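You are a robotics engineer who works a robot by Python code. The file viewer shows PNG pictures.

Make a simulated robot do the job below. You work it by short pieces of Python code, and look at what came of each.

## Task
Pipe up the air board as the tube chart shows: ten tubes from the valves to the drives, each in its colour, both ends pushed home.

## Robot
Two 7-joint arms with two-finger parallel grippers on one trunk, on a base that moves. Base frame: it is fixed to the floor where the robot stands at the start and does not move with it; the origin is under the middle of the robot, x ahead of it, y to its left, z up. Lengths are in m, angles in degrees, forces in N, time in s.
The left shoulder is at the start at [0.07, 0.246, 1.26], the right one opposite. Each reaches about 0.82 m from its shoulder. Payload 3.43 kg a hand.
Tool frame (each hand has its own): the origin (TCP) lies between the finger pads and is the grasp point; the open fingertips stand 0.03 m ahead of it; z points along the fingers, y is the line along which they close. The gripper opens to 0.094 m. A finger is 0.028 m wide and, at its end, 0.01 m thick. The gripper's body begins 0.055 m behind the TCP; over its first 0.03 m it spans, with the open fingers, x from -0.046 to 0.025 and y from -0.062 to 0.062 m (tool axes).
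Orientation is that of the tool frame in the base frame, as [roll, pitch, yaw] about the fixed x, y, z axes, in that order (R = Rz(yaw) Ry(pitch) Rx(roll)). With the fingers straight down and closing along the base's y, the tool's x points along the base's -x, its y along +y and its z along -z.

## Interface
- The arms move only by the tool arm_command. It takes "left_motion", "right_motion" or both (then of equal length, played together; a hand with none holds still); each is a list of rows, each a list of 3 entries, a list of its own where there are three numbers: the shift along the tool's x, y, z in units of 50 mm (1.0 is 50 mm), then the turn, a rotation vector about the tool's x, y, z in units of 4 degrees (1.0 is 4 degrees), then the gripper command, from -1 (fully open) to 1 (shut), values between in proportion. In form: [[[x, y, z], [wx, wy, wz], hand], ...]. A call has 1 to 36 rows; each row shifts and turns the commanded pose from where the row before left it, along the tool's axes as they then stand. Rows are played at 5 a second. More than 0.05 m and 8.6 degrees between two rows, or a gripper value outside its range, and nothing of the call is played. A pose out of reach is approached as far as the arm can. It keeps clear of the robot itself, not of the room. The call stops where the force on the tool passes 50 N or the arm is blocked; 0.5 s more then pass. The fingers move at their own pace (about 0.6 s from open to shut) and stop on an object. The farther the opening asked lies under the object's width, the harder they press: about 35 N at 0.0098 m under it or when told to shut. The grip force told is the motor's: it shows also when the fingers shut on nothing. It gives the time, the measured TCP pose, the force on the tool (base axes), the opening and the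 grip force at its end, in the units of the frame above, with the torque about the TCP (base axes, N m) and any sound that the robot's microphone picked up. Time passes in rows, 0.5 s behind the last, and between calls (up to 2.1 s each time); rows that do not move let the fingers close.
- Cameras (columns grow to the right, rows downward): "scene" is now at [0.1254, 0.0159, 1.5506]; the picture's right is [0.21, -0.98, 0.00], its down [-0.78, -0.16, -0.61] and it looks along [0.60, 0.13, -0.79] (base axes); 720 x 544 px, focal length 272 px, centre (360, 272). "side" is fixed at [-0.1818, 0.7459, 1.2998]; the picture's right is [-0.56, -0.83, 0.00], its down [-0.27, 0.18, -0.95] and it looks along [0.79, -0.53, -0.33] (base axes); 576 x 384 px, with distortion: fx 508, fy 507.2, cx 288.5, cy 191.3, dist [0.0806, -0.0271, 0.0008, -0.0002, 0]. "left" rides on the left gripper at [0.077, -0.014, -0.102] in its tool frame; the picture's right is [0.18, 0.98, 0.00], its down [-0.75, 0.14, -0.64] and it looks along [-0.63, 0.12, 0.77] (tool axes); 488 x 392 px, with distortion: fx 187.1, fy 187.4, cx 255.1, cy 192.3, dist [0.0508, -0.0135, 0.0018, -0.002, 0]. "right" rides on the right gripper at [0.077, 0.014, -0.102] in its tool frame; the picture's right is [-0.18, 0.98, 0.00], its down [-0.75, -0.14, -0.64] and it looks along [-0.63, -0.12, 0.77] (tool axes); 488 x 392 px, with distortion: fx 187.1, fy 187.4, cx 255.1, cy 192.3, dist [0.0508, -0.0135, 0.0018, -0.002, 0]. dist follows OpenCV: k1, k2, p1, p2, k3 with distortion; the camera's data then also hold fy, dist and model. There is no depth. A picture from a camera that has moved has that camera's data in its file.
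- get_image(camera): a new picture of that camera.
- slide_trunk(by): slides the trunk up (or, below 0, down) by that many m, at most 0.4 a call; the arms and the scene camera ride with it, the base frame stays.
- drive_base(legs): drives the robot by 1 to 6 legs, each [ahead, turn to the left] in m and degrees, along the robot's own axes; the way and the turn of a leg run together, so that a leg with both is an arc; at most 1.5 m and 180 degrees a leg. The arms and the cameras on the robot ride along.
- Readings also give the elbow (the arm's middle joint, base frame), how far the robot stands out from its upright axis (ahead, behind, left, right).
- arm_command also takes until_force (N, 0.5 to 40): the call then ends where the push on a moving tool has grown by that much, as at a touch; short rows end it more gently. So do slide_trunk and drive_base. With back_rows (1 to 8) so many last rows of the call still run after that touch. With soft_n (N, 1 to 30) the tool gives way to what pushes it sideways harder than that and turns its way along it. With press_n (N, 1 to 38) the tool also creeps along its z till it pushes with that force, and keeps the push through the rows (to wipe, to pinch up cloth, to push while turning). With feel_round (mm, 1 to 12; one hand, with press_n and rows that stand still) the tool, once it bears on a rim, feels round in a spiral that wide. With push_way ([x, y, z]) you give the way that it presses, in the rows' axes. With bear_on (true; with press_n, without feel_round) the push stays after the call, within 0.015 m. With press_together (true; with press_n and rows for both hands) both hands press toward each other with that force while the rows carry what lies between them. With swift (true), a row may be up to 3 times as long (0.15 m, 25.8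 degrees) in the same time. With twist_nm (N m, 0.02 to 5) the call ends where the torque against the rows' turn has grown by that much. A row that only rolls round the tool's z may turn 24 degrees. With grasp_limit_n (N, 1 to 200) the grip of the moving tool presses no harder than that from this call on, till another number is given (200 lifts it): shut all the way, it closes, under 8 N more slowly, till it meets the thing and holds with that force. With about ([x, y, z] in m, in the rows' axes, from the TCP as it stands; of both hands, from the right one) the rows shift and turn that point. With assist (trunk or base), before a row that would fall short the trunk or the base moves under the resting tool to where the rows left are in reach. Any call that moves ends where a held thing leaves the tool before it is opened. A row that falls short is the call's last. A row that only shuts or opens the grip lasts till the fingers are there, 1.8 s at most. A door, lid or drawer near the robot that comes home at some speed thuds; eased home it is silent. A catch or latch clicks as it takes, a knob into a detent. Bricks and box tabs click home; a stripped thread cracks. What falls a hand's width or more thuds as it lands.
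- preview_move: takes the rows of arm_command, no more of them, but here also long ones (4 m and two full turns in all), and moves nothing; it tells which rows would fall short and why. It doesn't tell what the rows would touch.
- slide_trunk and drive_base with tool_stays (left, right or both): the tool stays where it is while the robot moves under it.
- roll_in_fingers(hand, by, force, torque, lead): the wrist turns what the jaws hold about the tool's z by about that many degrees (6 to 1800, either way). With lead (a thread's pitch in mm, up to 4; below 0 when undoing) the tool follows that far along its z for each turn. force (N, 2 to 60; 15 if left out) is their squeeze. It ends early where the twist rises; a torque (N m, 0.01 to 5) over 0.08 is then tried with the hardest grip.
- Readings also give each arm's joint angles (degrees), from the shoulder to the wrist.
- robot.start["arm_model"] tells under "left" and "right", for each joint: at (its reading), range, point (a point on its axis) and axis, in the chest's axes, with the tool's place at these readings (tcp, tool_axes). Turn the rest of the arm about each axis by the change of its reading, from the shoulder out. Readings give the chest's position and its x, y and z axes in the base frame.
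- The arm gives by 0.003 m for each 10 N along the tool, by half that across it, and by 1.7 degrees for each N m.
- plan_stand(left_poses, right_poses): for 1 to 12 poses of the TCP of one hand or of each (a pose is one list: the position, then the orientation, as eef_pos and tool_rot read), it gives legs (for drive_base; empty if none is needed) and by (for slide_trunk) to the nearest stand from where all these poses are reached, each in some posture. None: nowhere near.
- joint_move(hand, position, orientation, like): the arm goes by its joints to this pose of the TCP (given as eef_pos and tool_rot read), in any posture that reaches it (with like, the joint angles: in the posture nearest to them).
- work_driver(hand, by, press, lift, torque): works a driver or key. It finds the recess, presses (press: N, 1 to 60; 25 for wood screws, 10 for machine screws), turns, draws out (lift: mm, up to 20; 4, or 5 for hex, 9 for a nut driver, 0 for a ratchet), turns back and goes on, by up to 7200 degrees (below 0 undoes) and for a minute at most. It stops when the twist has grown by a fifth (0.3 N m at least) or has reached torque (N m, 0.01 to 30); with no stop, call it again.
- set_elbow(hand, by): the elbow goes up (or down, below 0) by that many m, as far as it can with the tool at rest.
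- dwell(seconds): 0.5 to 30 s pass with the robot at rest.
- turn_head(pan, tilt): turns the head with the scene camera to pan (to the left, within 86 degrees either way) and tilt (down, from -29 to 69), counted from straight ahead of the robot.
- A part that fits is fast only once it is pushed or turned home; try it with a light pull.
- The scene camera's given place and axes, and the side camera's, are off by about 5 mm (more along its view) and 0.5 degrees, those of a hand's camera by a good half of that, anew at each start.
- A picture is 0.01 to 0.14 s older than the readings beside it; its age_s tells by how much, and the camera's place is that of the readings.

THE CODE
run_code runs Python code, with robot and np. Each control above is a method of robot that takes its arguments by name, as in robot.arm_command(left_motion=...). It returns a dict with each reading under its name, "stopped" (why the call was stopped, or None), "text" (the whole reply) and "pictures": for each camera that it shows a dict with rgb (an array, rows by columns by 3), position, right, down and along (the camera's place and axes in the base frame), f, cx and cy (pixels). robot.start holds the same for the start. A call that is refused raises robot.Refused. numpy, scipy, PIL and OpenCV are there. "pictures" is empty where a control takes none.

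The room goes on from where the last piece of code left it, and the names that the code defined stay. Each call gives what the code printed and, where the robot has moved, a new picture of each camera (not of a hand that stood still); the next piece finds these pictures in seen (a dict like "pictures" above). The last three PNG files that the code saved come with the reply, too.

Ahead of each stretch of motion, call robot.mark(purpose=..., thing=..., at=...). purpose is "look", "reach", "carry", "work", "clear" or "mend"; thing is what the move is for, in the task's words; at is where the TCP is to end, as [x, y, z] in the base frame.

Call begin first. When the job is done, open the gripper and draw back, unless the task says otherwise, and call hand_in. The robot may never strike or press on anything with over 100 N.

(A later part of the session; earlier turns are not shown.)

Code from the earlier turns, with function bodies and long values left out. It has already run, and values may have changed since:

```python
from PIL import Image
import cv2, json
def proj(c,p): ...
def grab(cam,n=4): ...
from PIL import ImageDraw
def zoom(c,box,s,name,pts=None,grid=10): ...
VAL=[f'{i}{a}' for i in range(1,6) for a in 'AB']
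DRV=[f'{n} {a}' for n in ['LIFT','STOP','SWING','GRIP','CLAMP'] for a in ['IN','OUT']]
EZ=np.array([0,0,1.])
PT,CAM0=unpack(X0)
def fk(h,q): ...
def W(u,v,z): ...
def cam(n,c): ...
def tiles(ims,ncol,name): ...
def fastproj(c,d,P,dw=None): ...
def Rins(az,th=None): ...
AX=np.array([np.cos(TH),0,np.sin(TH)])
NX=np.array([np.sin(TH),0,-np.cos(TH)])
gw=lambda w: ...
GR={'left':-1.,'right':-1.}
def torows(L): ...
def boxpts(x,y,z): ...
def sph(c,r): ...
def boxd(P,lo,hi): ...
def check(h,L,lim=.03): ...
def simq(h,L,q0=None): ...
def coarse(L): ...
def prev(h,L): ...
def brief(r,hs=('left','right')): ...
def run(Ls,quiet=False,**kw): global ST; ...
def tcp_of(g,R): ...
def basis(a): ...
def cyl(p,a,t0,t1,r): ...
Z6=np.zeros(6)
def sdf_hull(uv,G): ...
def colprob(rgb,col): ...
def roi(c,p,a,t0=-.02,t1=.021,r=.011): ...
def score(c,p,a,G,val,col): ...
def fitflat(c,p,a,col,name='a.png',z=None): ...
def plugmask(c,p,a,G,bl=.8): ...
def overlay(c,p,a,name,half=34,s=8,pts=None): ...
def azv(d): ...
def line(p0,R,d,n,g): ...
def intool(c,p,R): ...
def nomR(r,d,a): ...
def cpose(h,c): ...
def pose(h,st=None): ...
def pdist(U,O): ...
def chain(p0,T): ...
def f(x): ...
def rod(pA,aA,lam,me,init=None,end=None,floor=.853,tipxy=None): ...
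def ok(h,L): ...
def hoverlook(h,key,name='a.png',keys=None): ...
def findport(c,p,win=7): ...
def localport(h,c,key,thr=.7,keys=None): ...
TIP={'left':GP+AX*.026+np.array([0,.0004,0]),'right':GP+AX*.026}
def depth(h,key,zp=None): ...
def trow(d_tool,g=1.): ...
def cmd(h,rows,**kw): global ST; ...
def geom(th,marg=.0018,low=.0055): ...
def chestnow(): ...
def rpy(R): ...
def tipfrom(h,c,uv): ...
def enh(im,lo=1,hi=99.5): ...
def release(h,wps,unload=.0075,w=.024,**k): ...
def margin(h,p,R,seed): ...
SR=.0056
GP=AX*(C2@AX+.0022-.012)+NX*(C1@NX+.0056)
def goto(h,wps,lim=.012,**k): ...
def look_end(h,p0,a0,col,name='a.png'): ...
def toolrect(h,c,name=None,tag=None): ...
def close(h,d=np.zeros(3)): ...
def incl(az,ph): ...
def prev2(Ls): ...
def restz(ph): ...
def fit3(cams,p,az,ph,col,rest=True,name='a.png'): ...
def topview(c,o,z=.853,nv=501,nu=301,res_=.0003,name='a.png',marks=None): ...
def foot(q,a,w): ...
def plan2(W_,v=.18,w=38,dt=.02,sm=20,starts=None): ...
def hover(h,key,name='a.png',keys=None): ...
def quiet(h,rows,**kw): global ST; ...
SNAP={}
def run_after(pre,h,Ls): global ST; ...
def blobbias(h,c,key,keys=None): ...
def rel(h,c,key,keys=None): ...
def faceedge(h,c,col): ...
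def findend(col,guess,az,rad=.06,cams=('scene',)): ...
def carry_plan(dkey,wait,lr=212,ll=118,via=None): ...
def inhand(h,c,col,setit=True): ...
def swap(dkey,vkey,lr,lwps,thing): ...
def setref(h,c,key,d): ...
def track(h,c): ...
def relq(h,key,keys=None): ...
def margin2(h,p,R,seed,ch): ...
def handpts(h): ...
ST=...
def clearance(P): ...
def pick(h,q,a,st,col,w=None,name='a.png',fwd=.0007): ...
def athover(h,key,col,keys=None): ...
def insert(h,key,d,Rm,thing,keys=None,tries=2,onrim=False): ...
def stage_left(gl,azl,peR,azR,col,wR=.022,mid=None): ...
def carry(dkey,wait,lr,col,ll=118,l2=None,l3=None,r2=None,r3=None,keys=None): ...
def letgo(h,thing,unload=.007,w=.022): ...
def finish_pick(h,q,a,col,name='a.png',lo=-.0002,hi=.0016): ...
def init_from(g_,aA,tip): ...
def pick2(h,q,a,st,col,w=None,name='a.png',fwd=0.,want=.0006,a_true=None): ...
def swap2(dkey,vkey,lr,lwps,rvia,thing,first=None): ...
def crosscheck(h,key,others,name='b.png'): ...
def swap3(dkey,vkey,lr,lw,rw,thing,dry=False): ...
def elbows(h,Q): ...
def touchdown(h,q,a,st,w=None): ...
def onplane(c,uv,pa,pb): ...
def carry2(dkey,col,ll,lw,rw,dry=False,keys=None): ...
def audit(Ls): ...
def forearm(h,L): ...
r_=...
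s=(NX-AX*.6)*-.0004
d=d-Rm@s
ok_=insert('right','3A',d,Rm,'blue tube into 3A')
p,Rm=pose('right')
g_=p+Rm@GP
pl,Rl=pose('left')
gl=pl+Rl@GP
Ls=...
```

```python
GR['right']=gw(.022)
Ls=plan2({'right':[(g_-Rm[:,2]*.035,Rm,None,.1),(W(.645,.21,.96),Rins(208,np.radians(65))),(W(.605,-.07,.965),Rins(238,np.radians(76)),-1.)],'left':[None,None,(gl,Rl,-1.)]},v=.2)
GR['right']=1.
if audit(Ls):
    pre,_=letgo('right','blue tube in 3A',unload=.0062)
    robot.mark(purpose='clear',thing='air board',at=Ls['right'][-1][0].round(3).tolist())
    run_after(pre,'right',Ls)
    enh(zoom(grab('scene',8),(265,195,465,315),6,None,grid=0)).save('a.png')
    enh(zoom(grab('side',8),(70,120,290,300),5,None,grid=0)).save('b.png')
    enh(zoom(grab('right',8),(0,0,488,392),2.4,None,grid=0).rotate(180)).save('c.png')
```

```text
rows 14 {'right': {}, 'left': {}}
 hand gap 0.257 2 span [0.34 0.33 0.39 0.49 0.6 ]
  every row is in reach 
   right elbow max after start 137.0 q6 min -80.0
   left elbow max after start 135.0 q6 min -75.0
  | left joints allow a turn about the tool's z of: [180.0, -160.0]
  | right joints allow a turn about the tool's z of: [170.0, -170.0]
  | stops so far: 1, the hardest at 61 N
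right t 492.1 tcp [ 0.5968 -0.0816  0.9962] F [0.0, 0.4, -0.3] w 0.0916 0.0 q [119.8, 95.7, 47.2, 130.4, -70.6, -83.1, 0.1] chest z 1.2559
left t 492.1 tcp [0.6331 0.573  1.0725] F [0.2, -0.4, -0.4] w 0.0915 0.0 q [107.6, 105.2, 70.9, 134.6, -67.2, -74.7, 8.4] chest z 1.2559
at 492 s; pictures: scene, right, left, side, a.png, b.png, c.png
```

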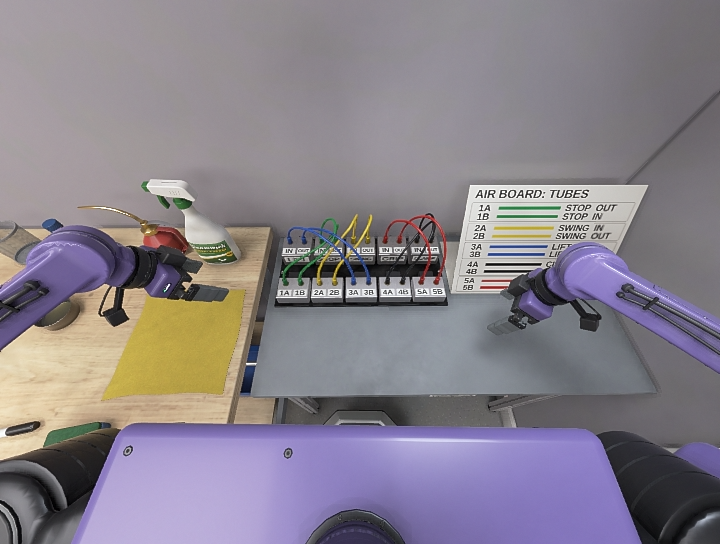

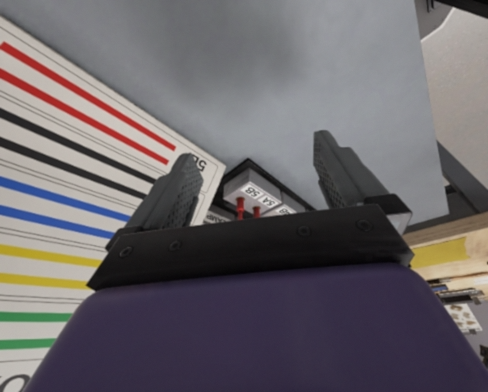

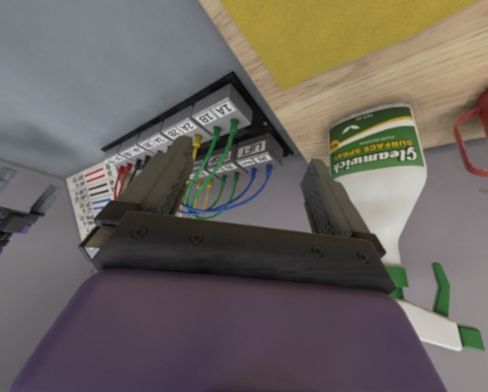

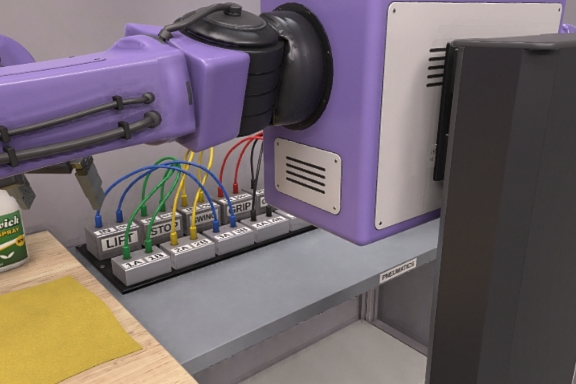

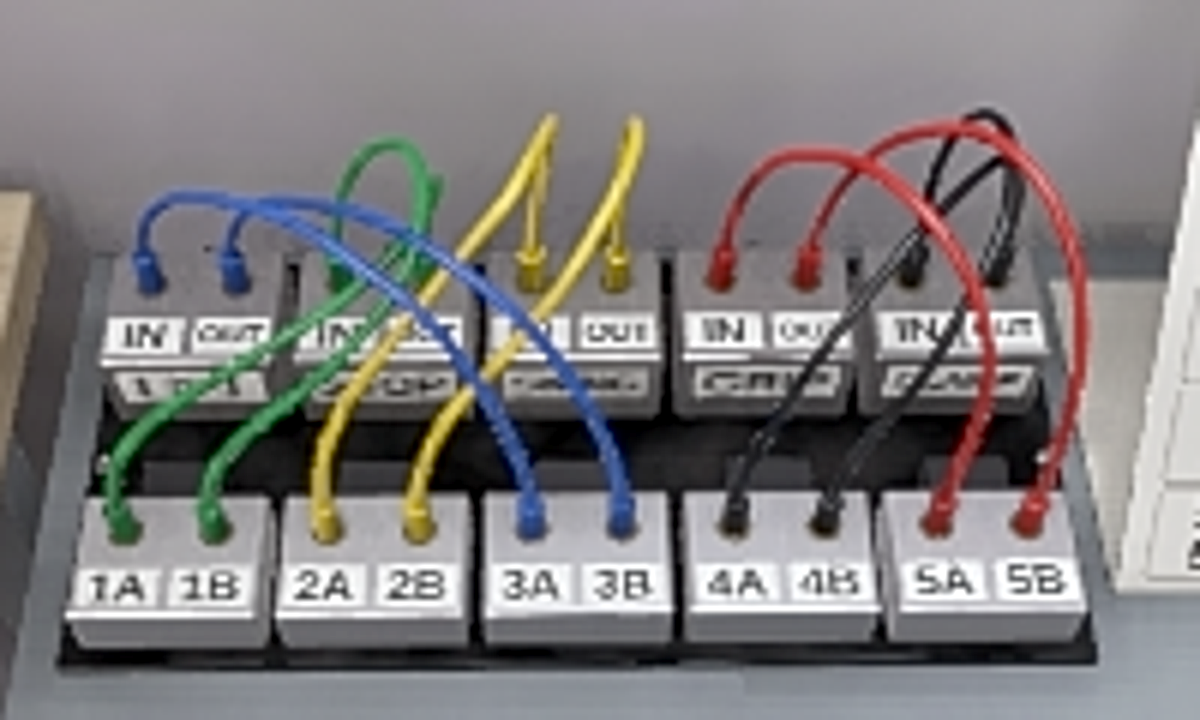

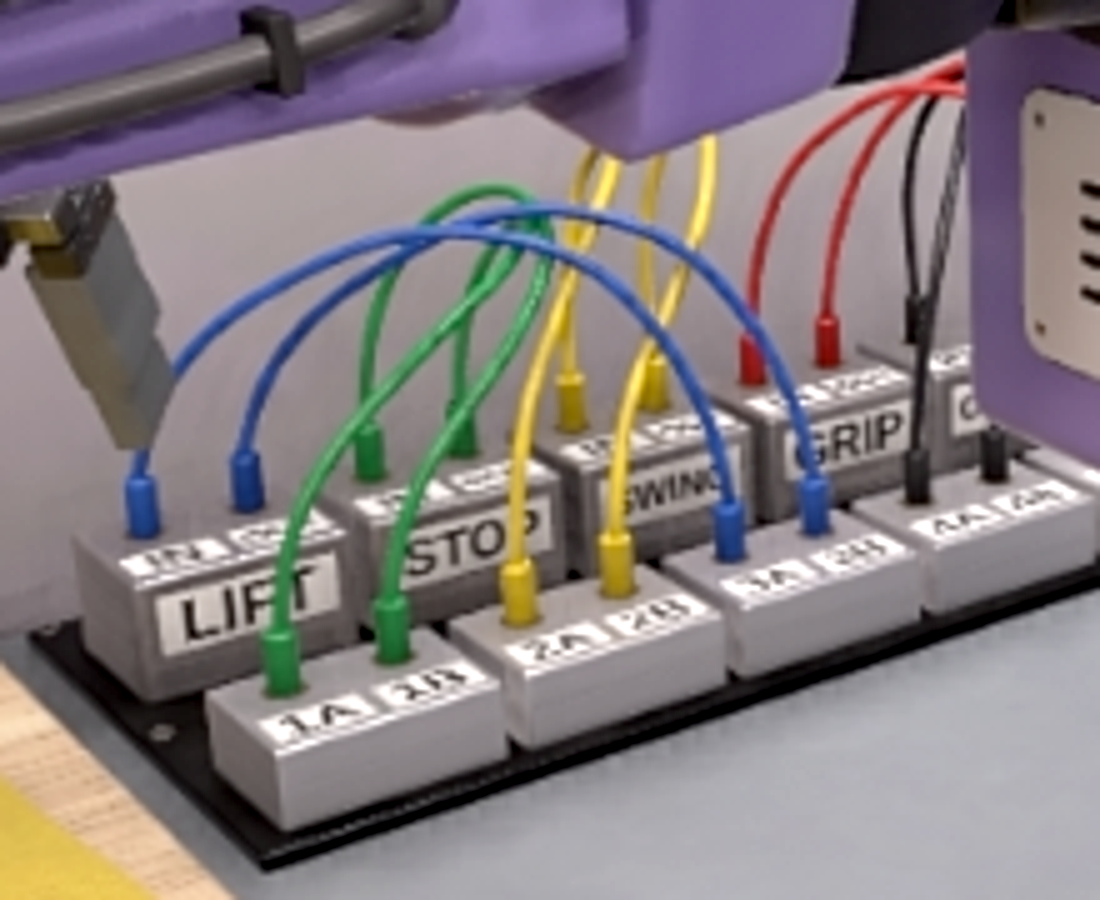

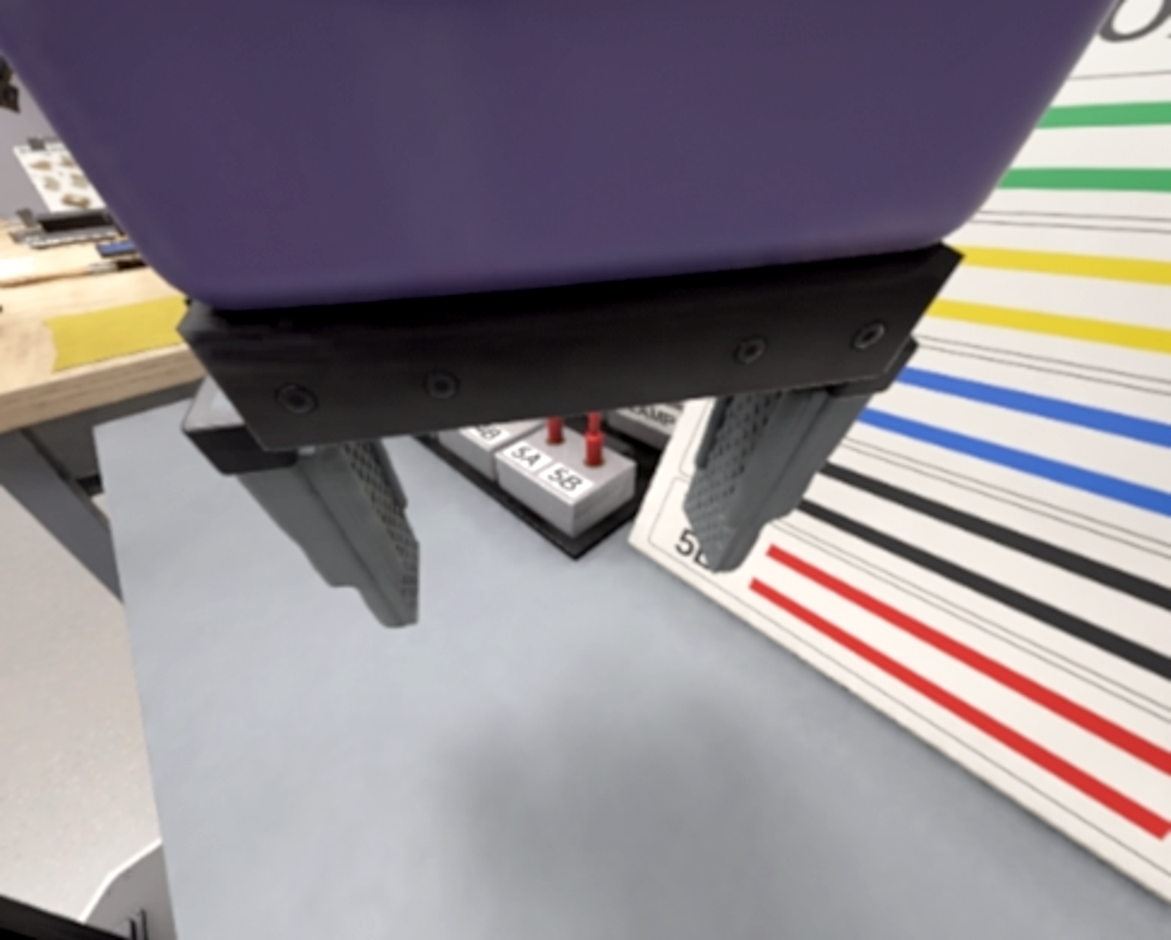

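```python
print(len(SNAP),all(SNAP.values()))
cs=cam('side',grab('side',10));ims=[]
for k in VAL+DRV:
    p_=PT[k];u=proj(cs,p_+.01*EZ)
    if u[0]>272: continue
    box=(int(u[0])-8,int(u[1])-12,int(u[0])+8,int(u[1])+12);im=enh(zoom(cs,box,10,None,grid=0));dr=ImageDraw.Draw(im)
    H=cv2.convexHull(fastproj(cs,Z6,cyl(p_,EZ,0.0005,.0215,SR)).astype(np.float32))[:,0];H=(H+.5-box[:2])*10;dr.line([tuple(x) for x in np.r_[H,H[:1]]],fill=(0,255,255));dr.text((2,2),k,fill=(255,0,255));ims.append(np.array(im))
while len(ims)%6: ims.append(np.zeros_like(ims[0]))
tiles(ims,6,'a.png')
s0=robot.start['pictures']['side']['rgb'];tiles([np.array(Image.fromarray(x[140:384,0:260]).resize((650,610),Image.BICUBIC)) for x in (s0,cs['rgb'])],2,'b.png')
cc=grab('scene',8);tiles([np.array(Image.fromarray(robot.start['pictures']['scene']['rgb'])),cc['rgb']],2,'c.png')
```

```text
20 True
at 492 s; pictures: a.png, b.png, c.png
```

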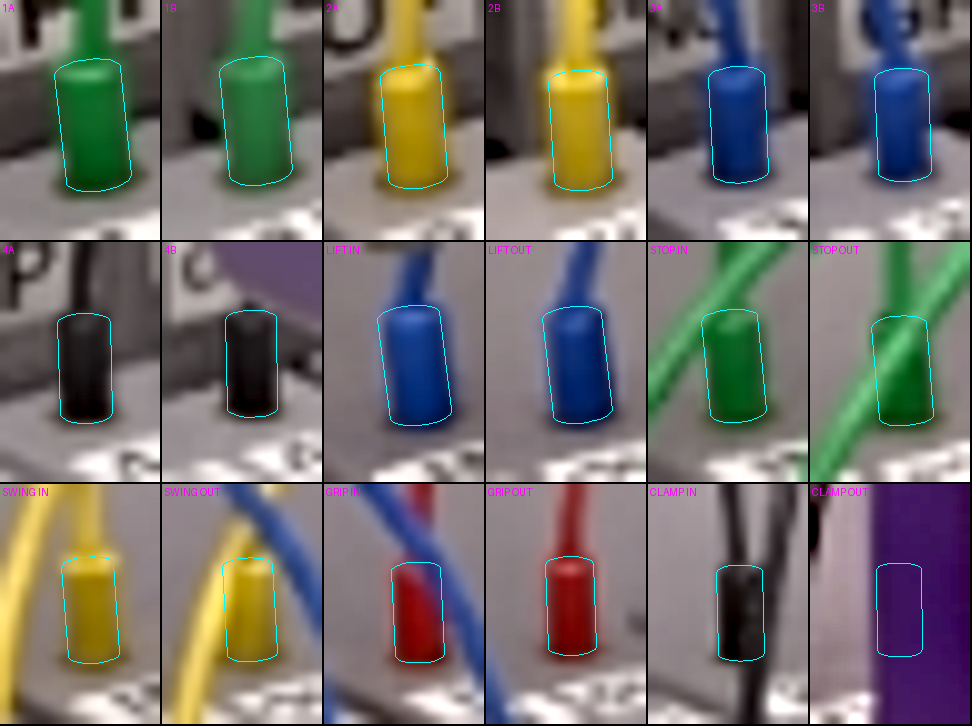

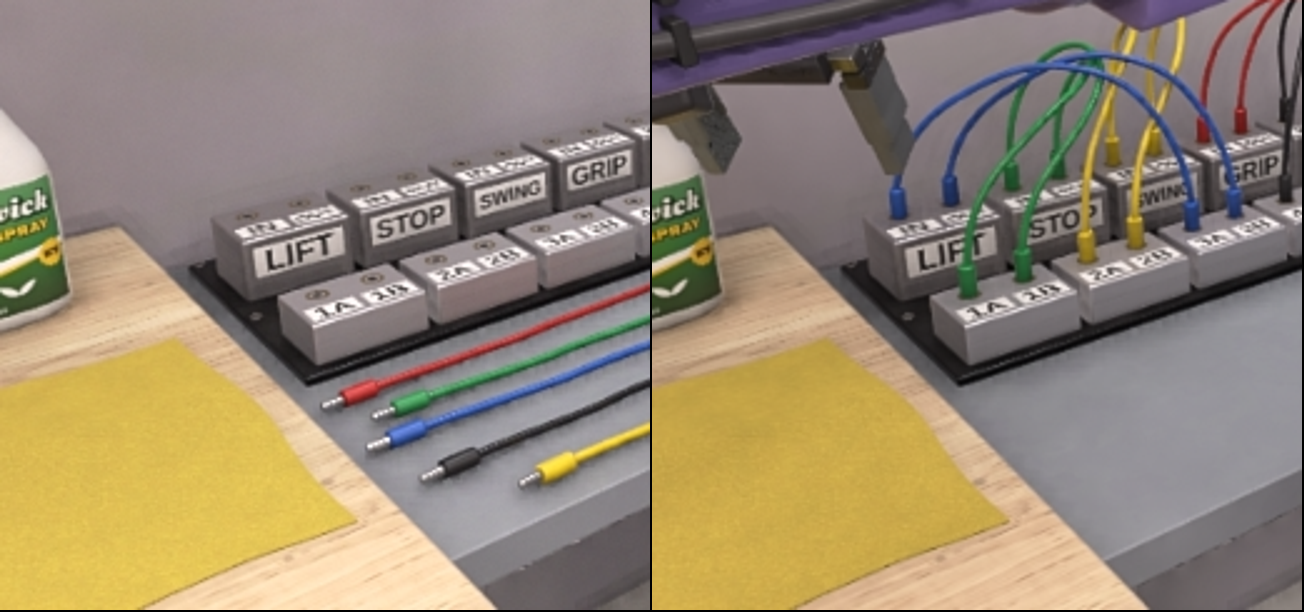

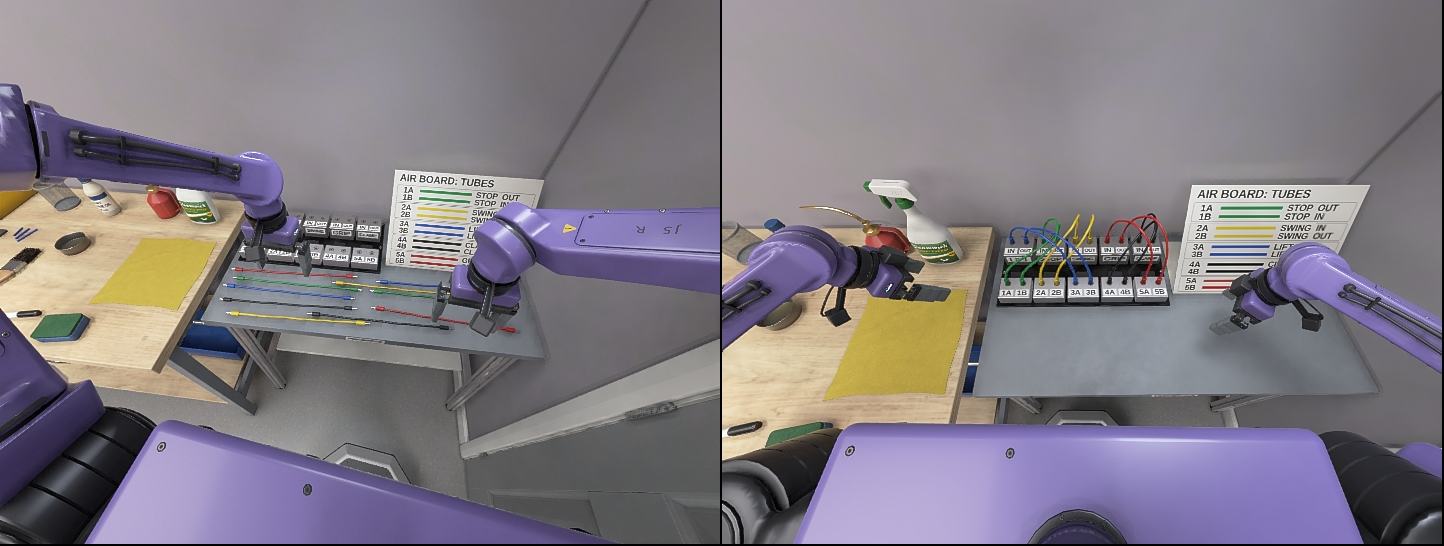

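Request:
hand_in()

```text
Handed in.
```

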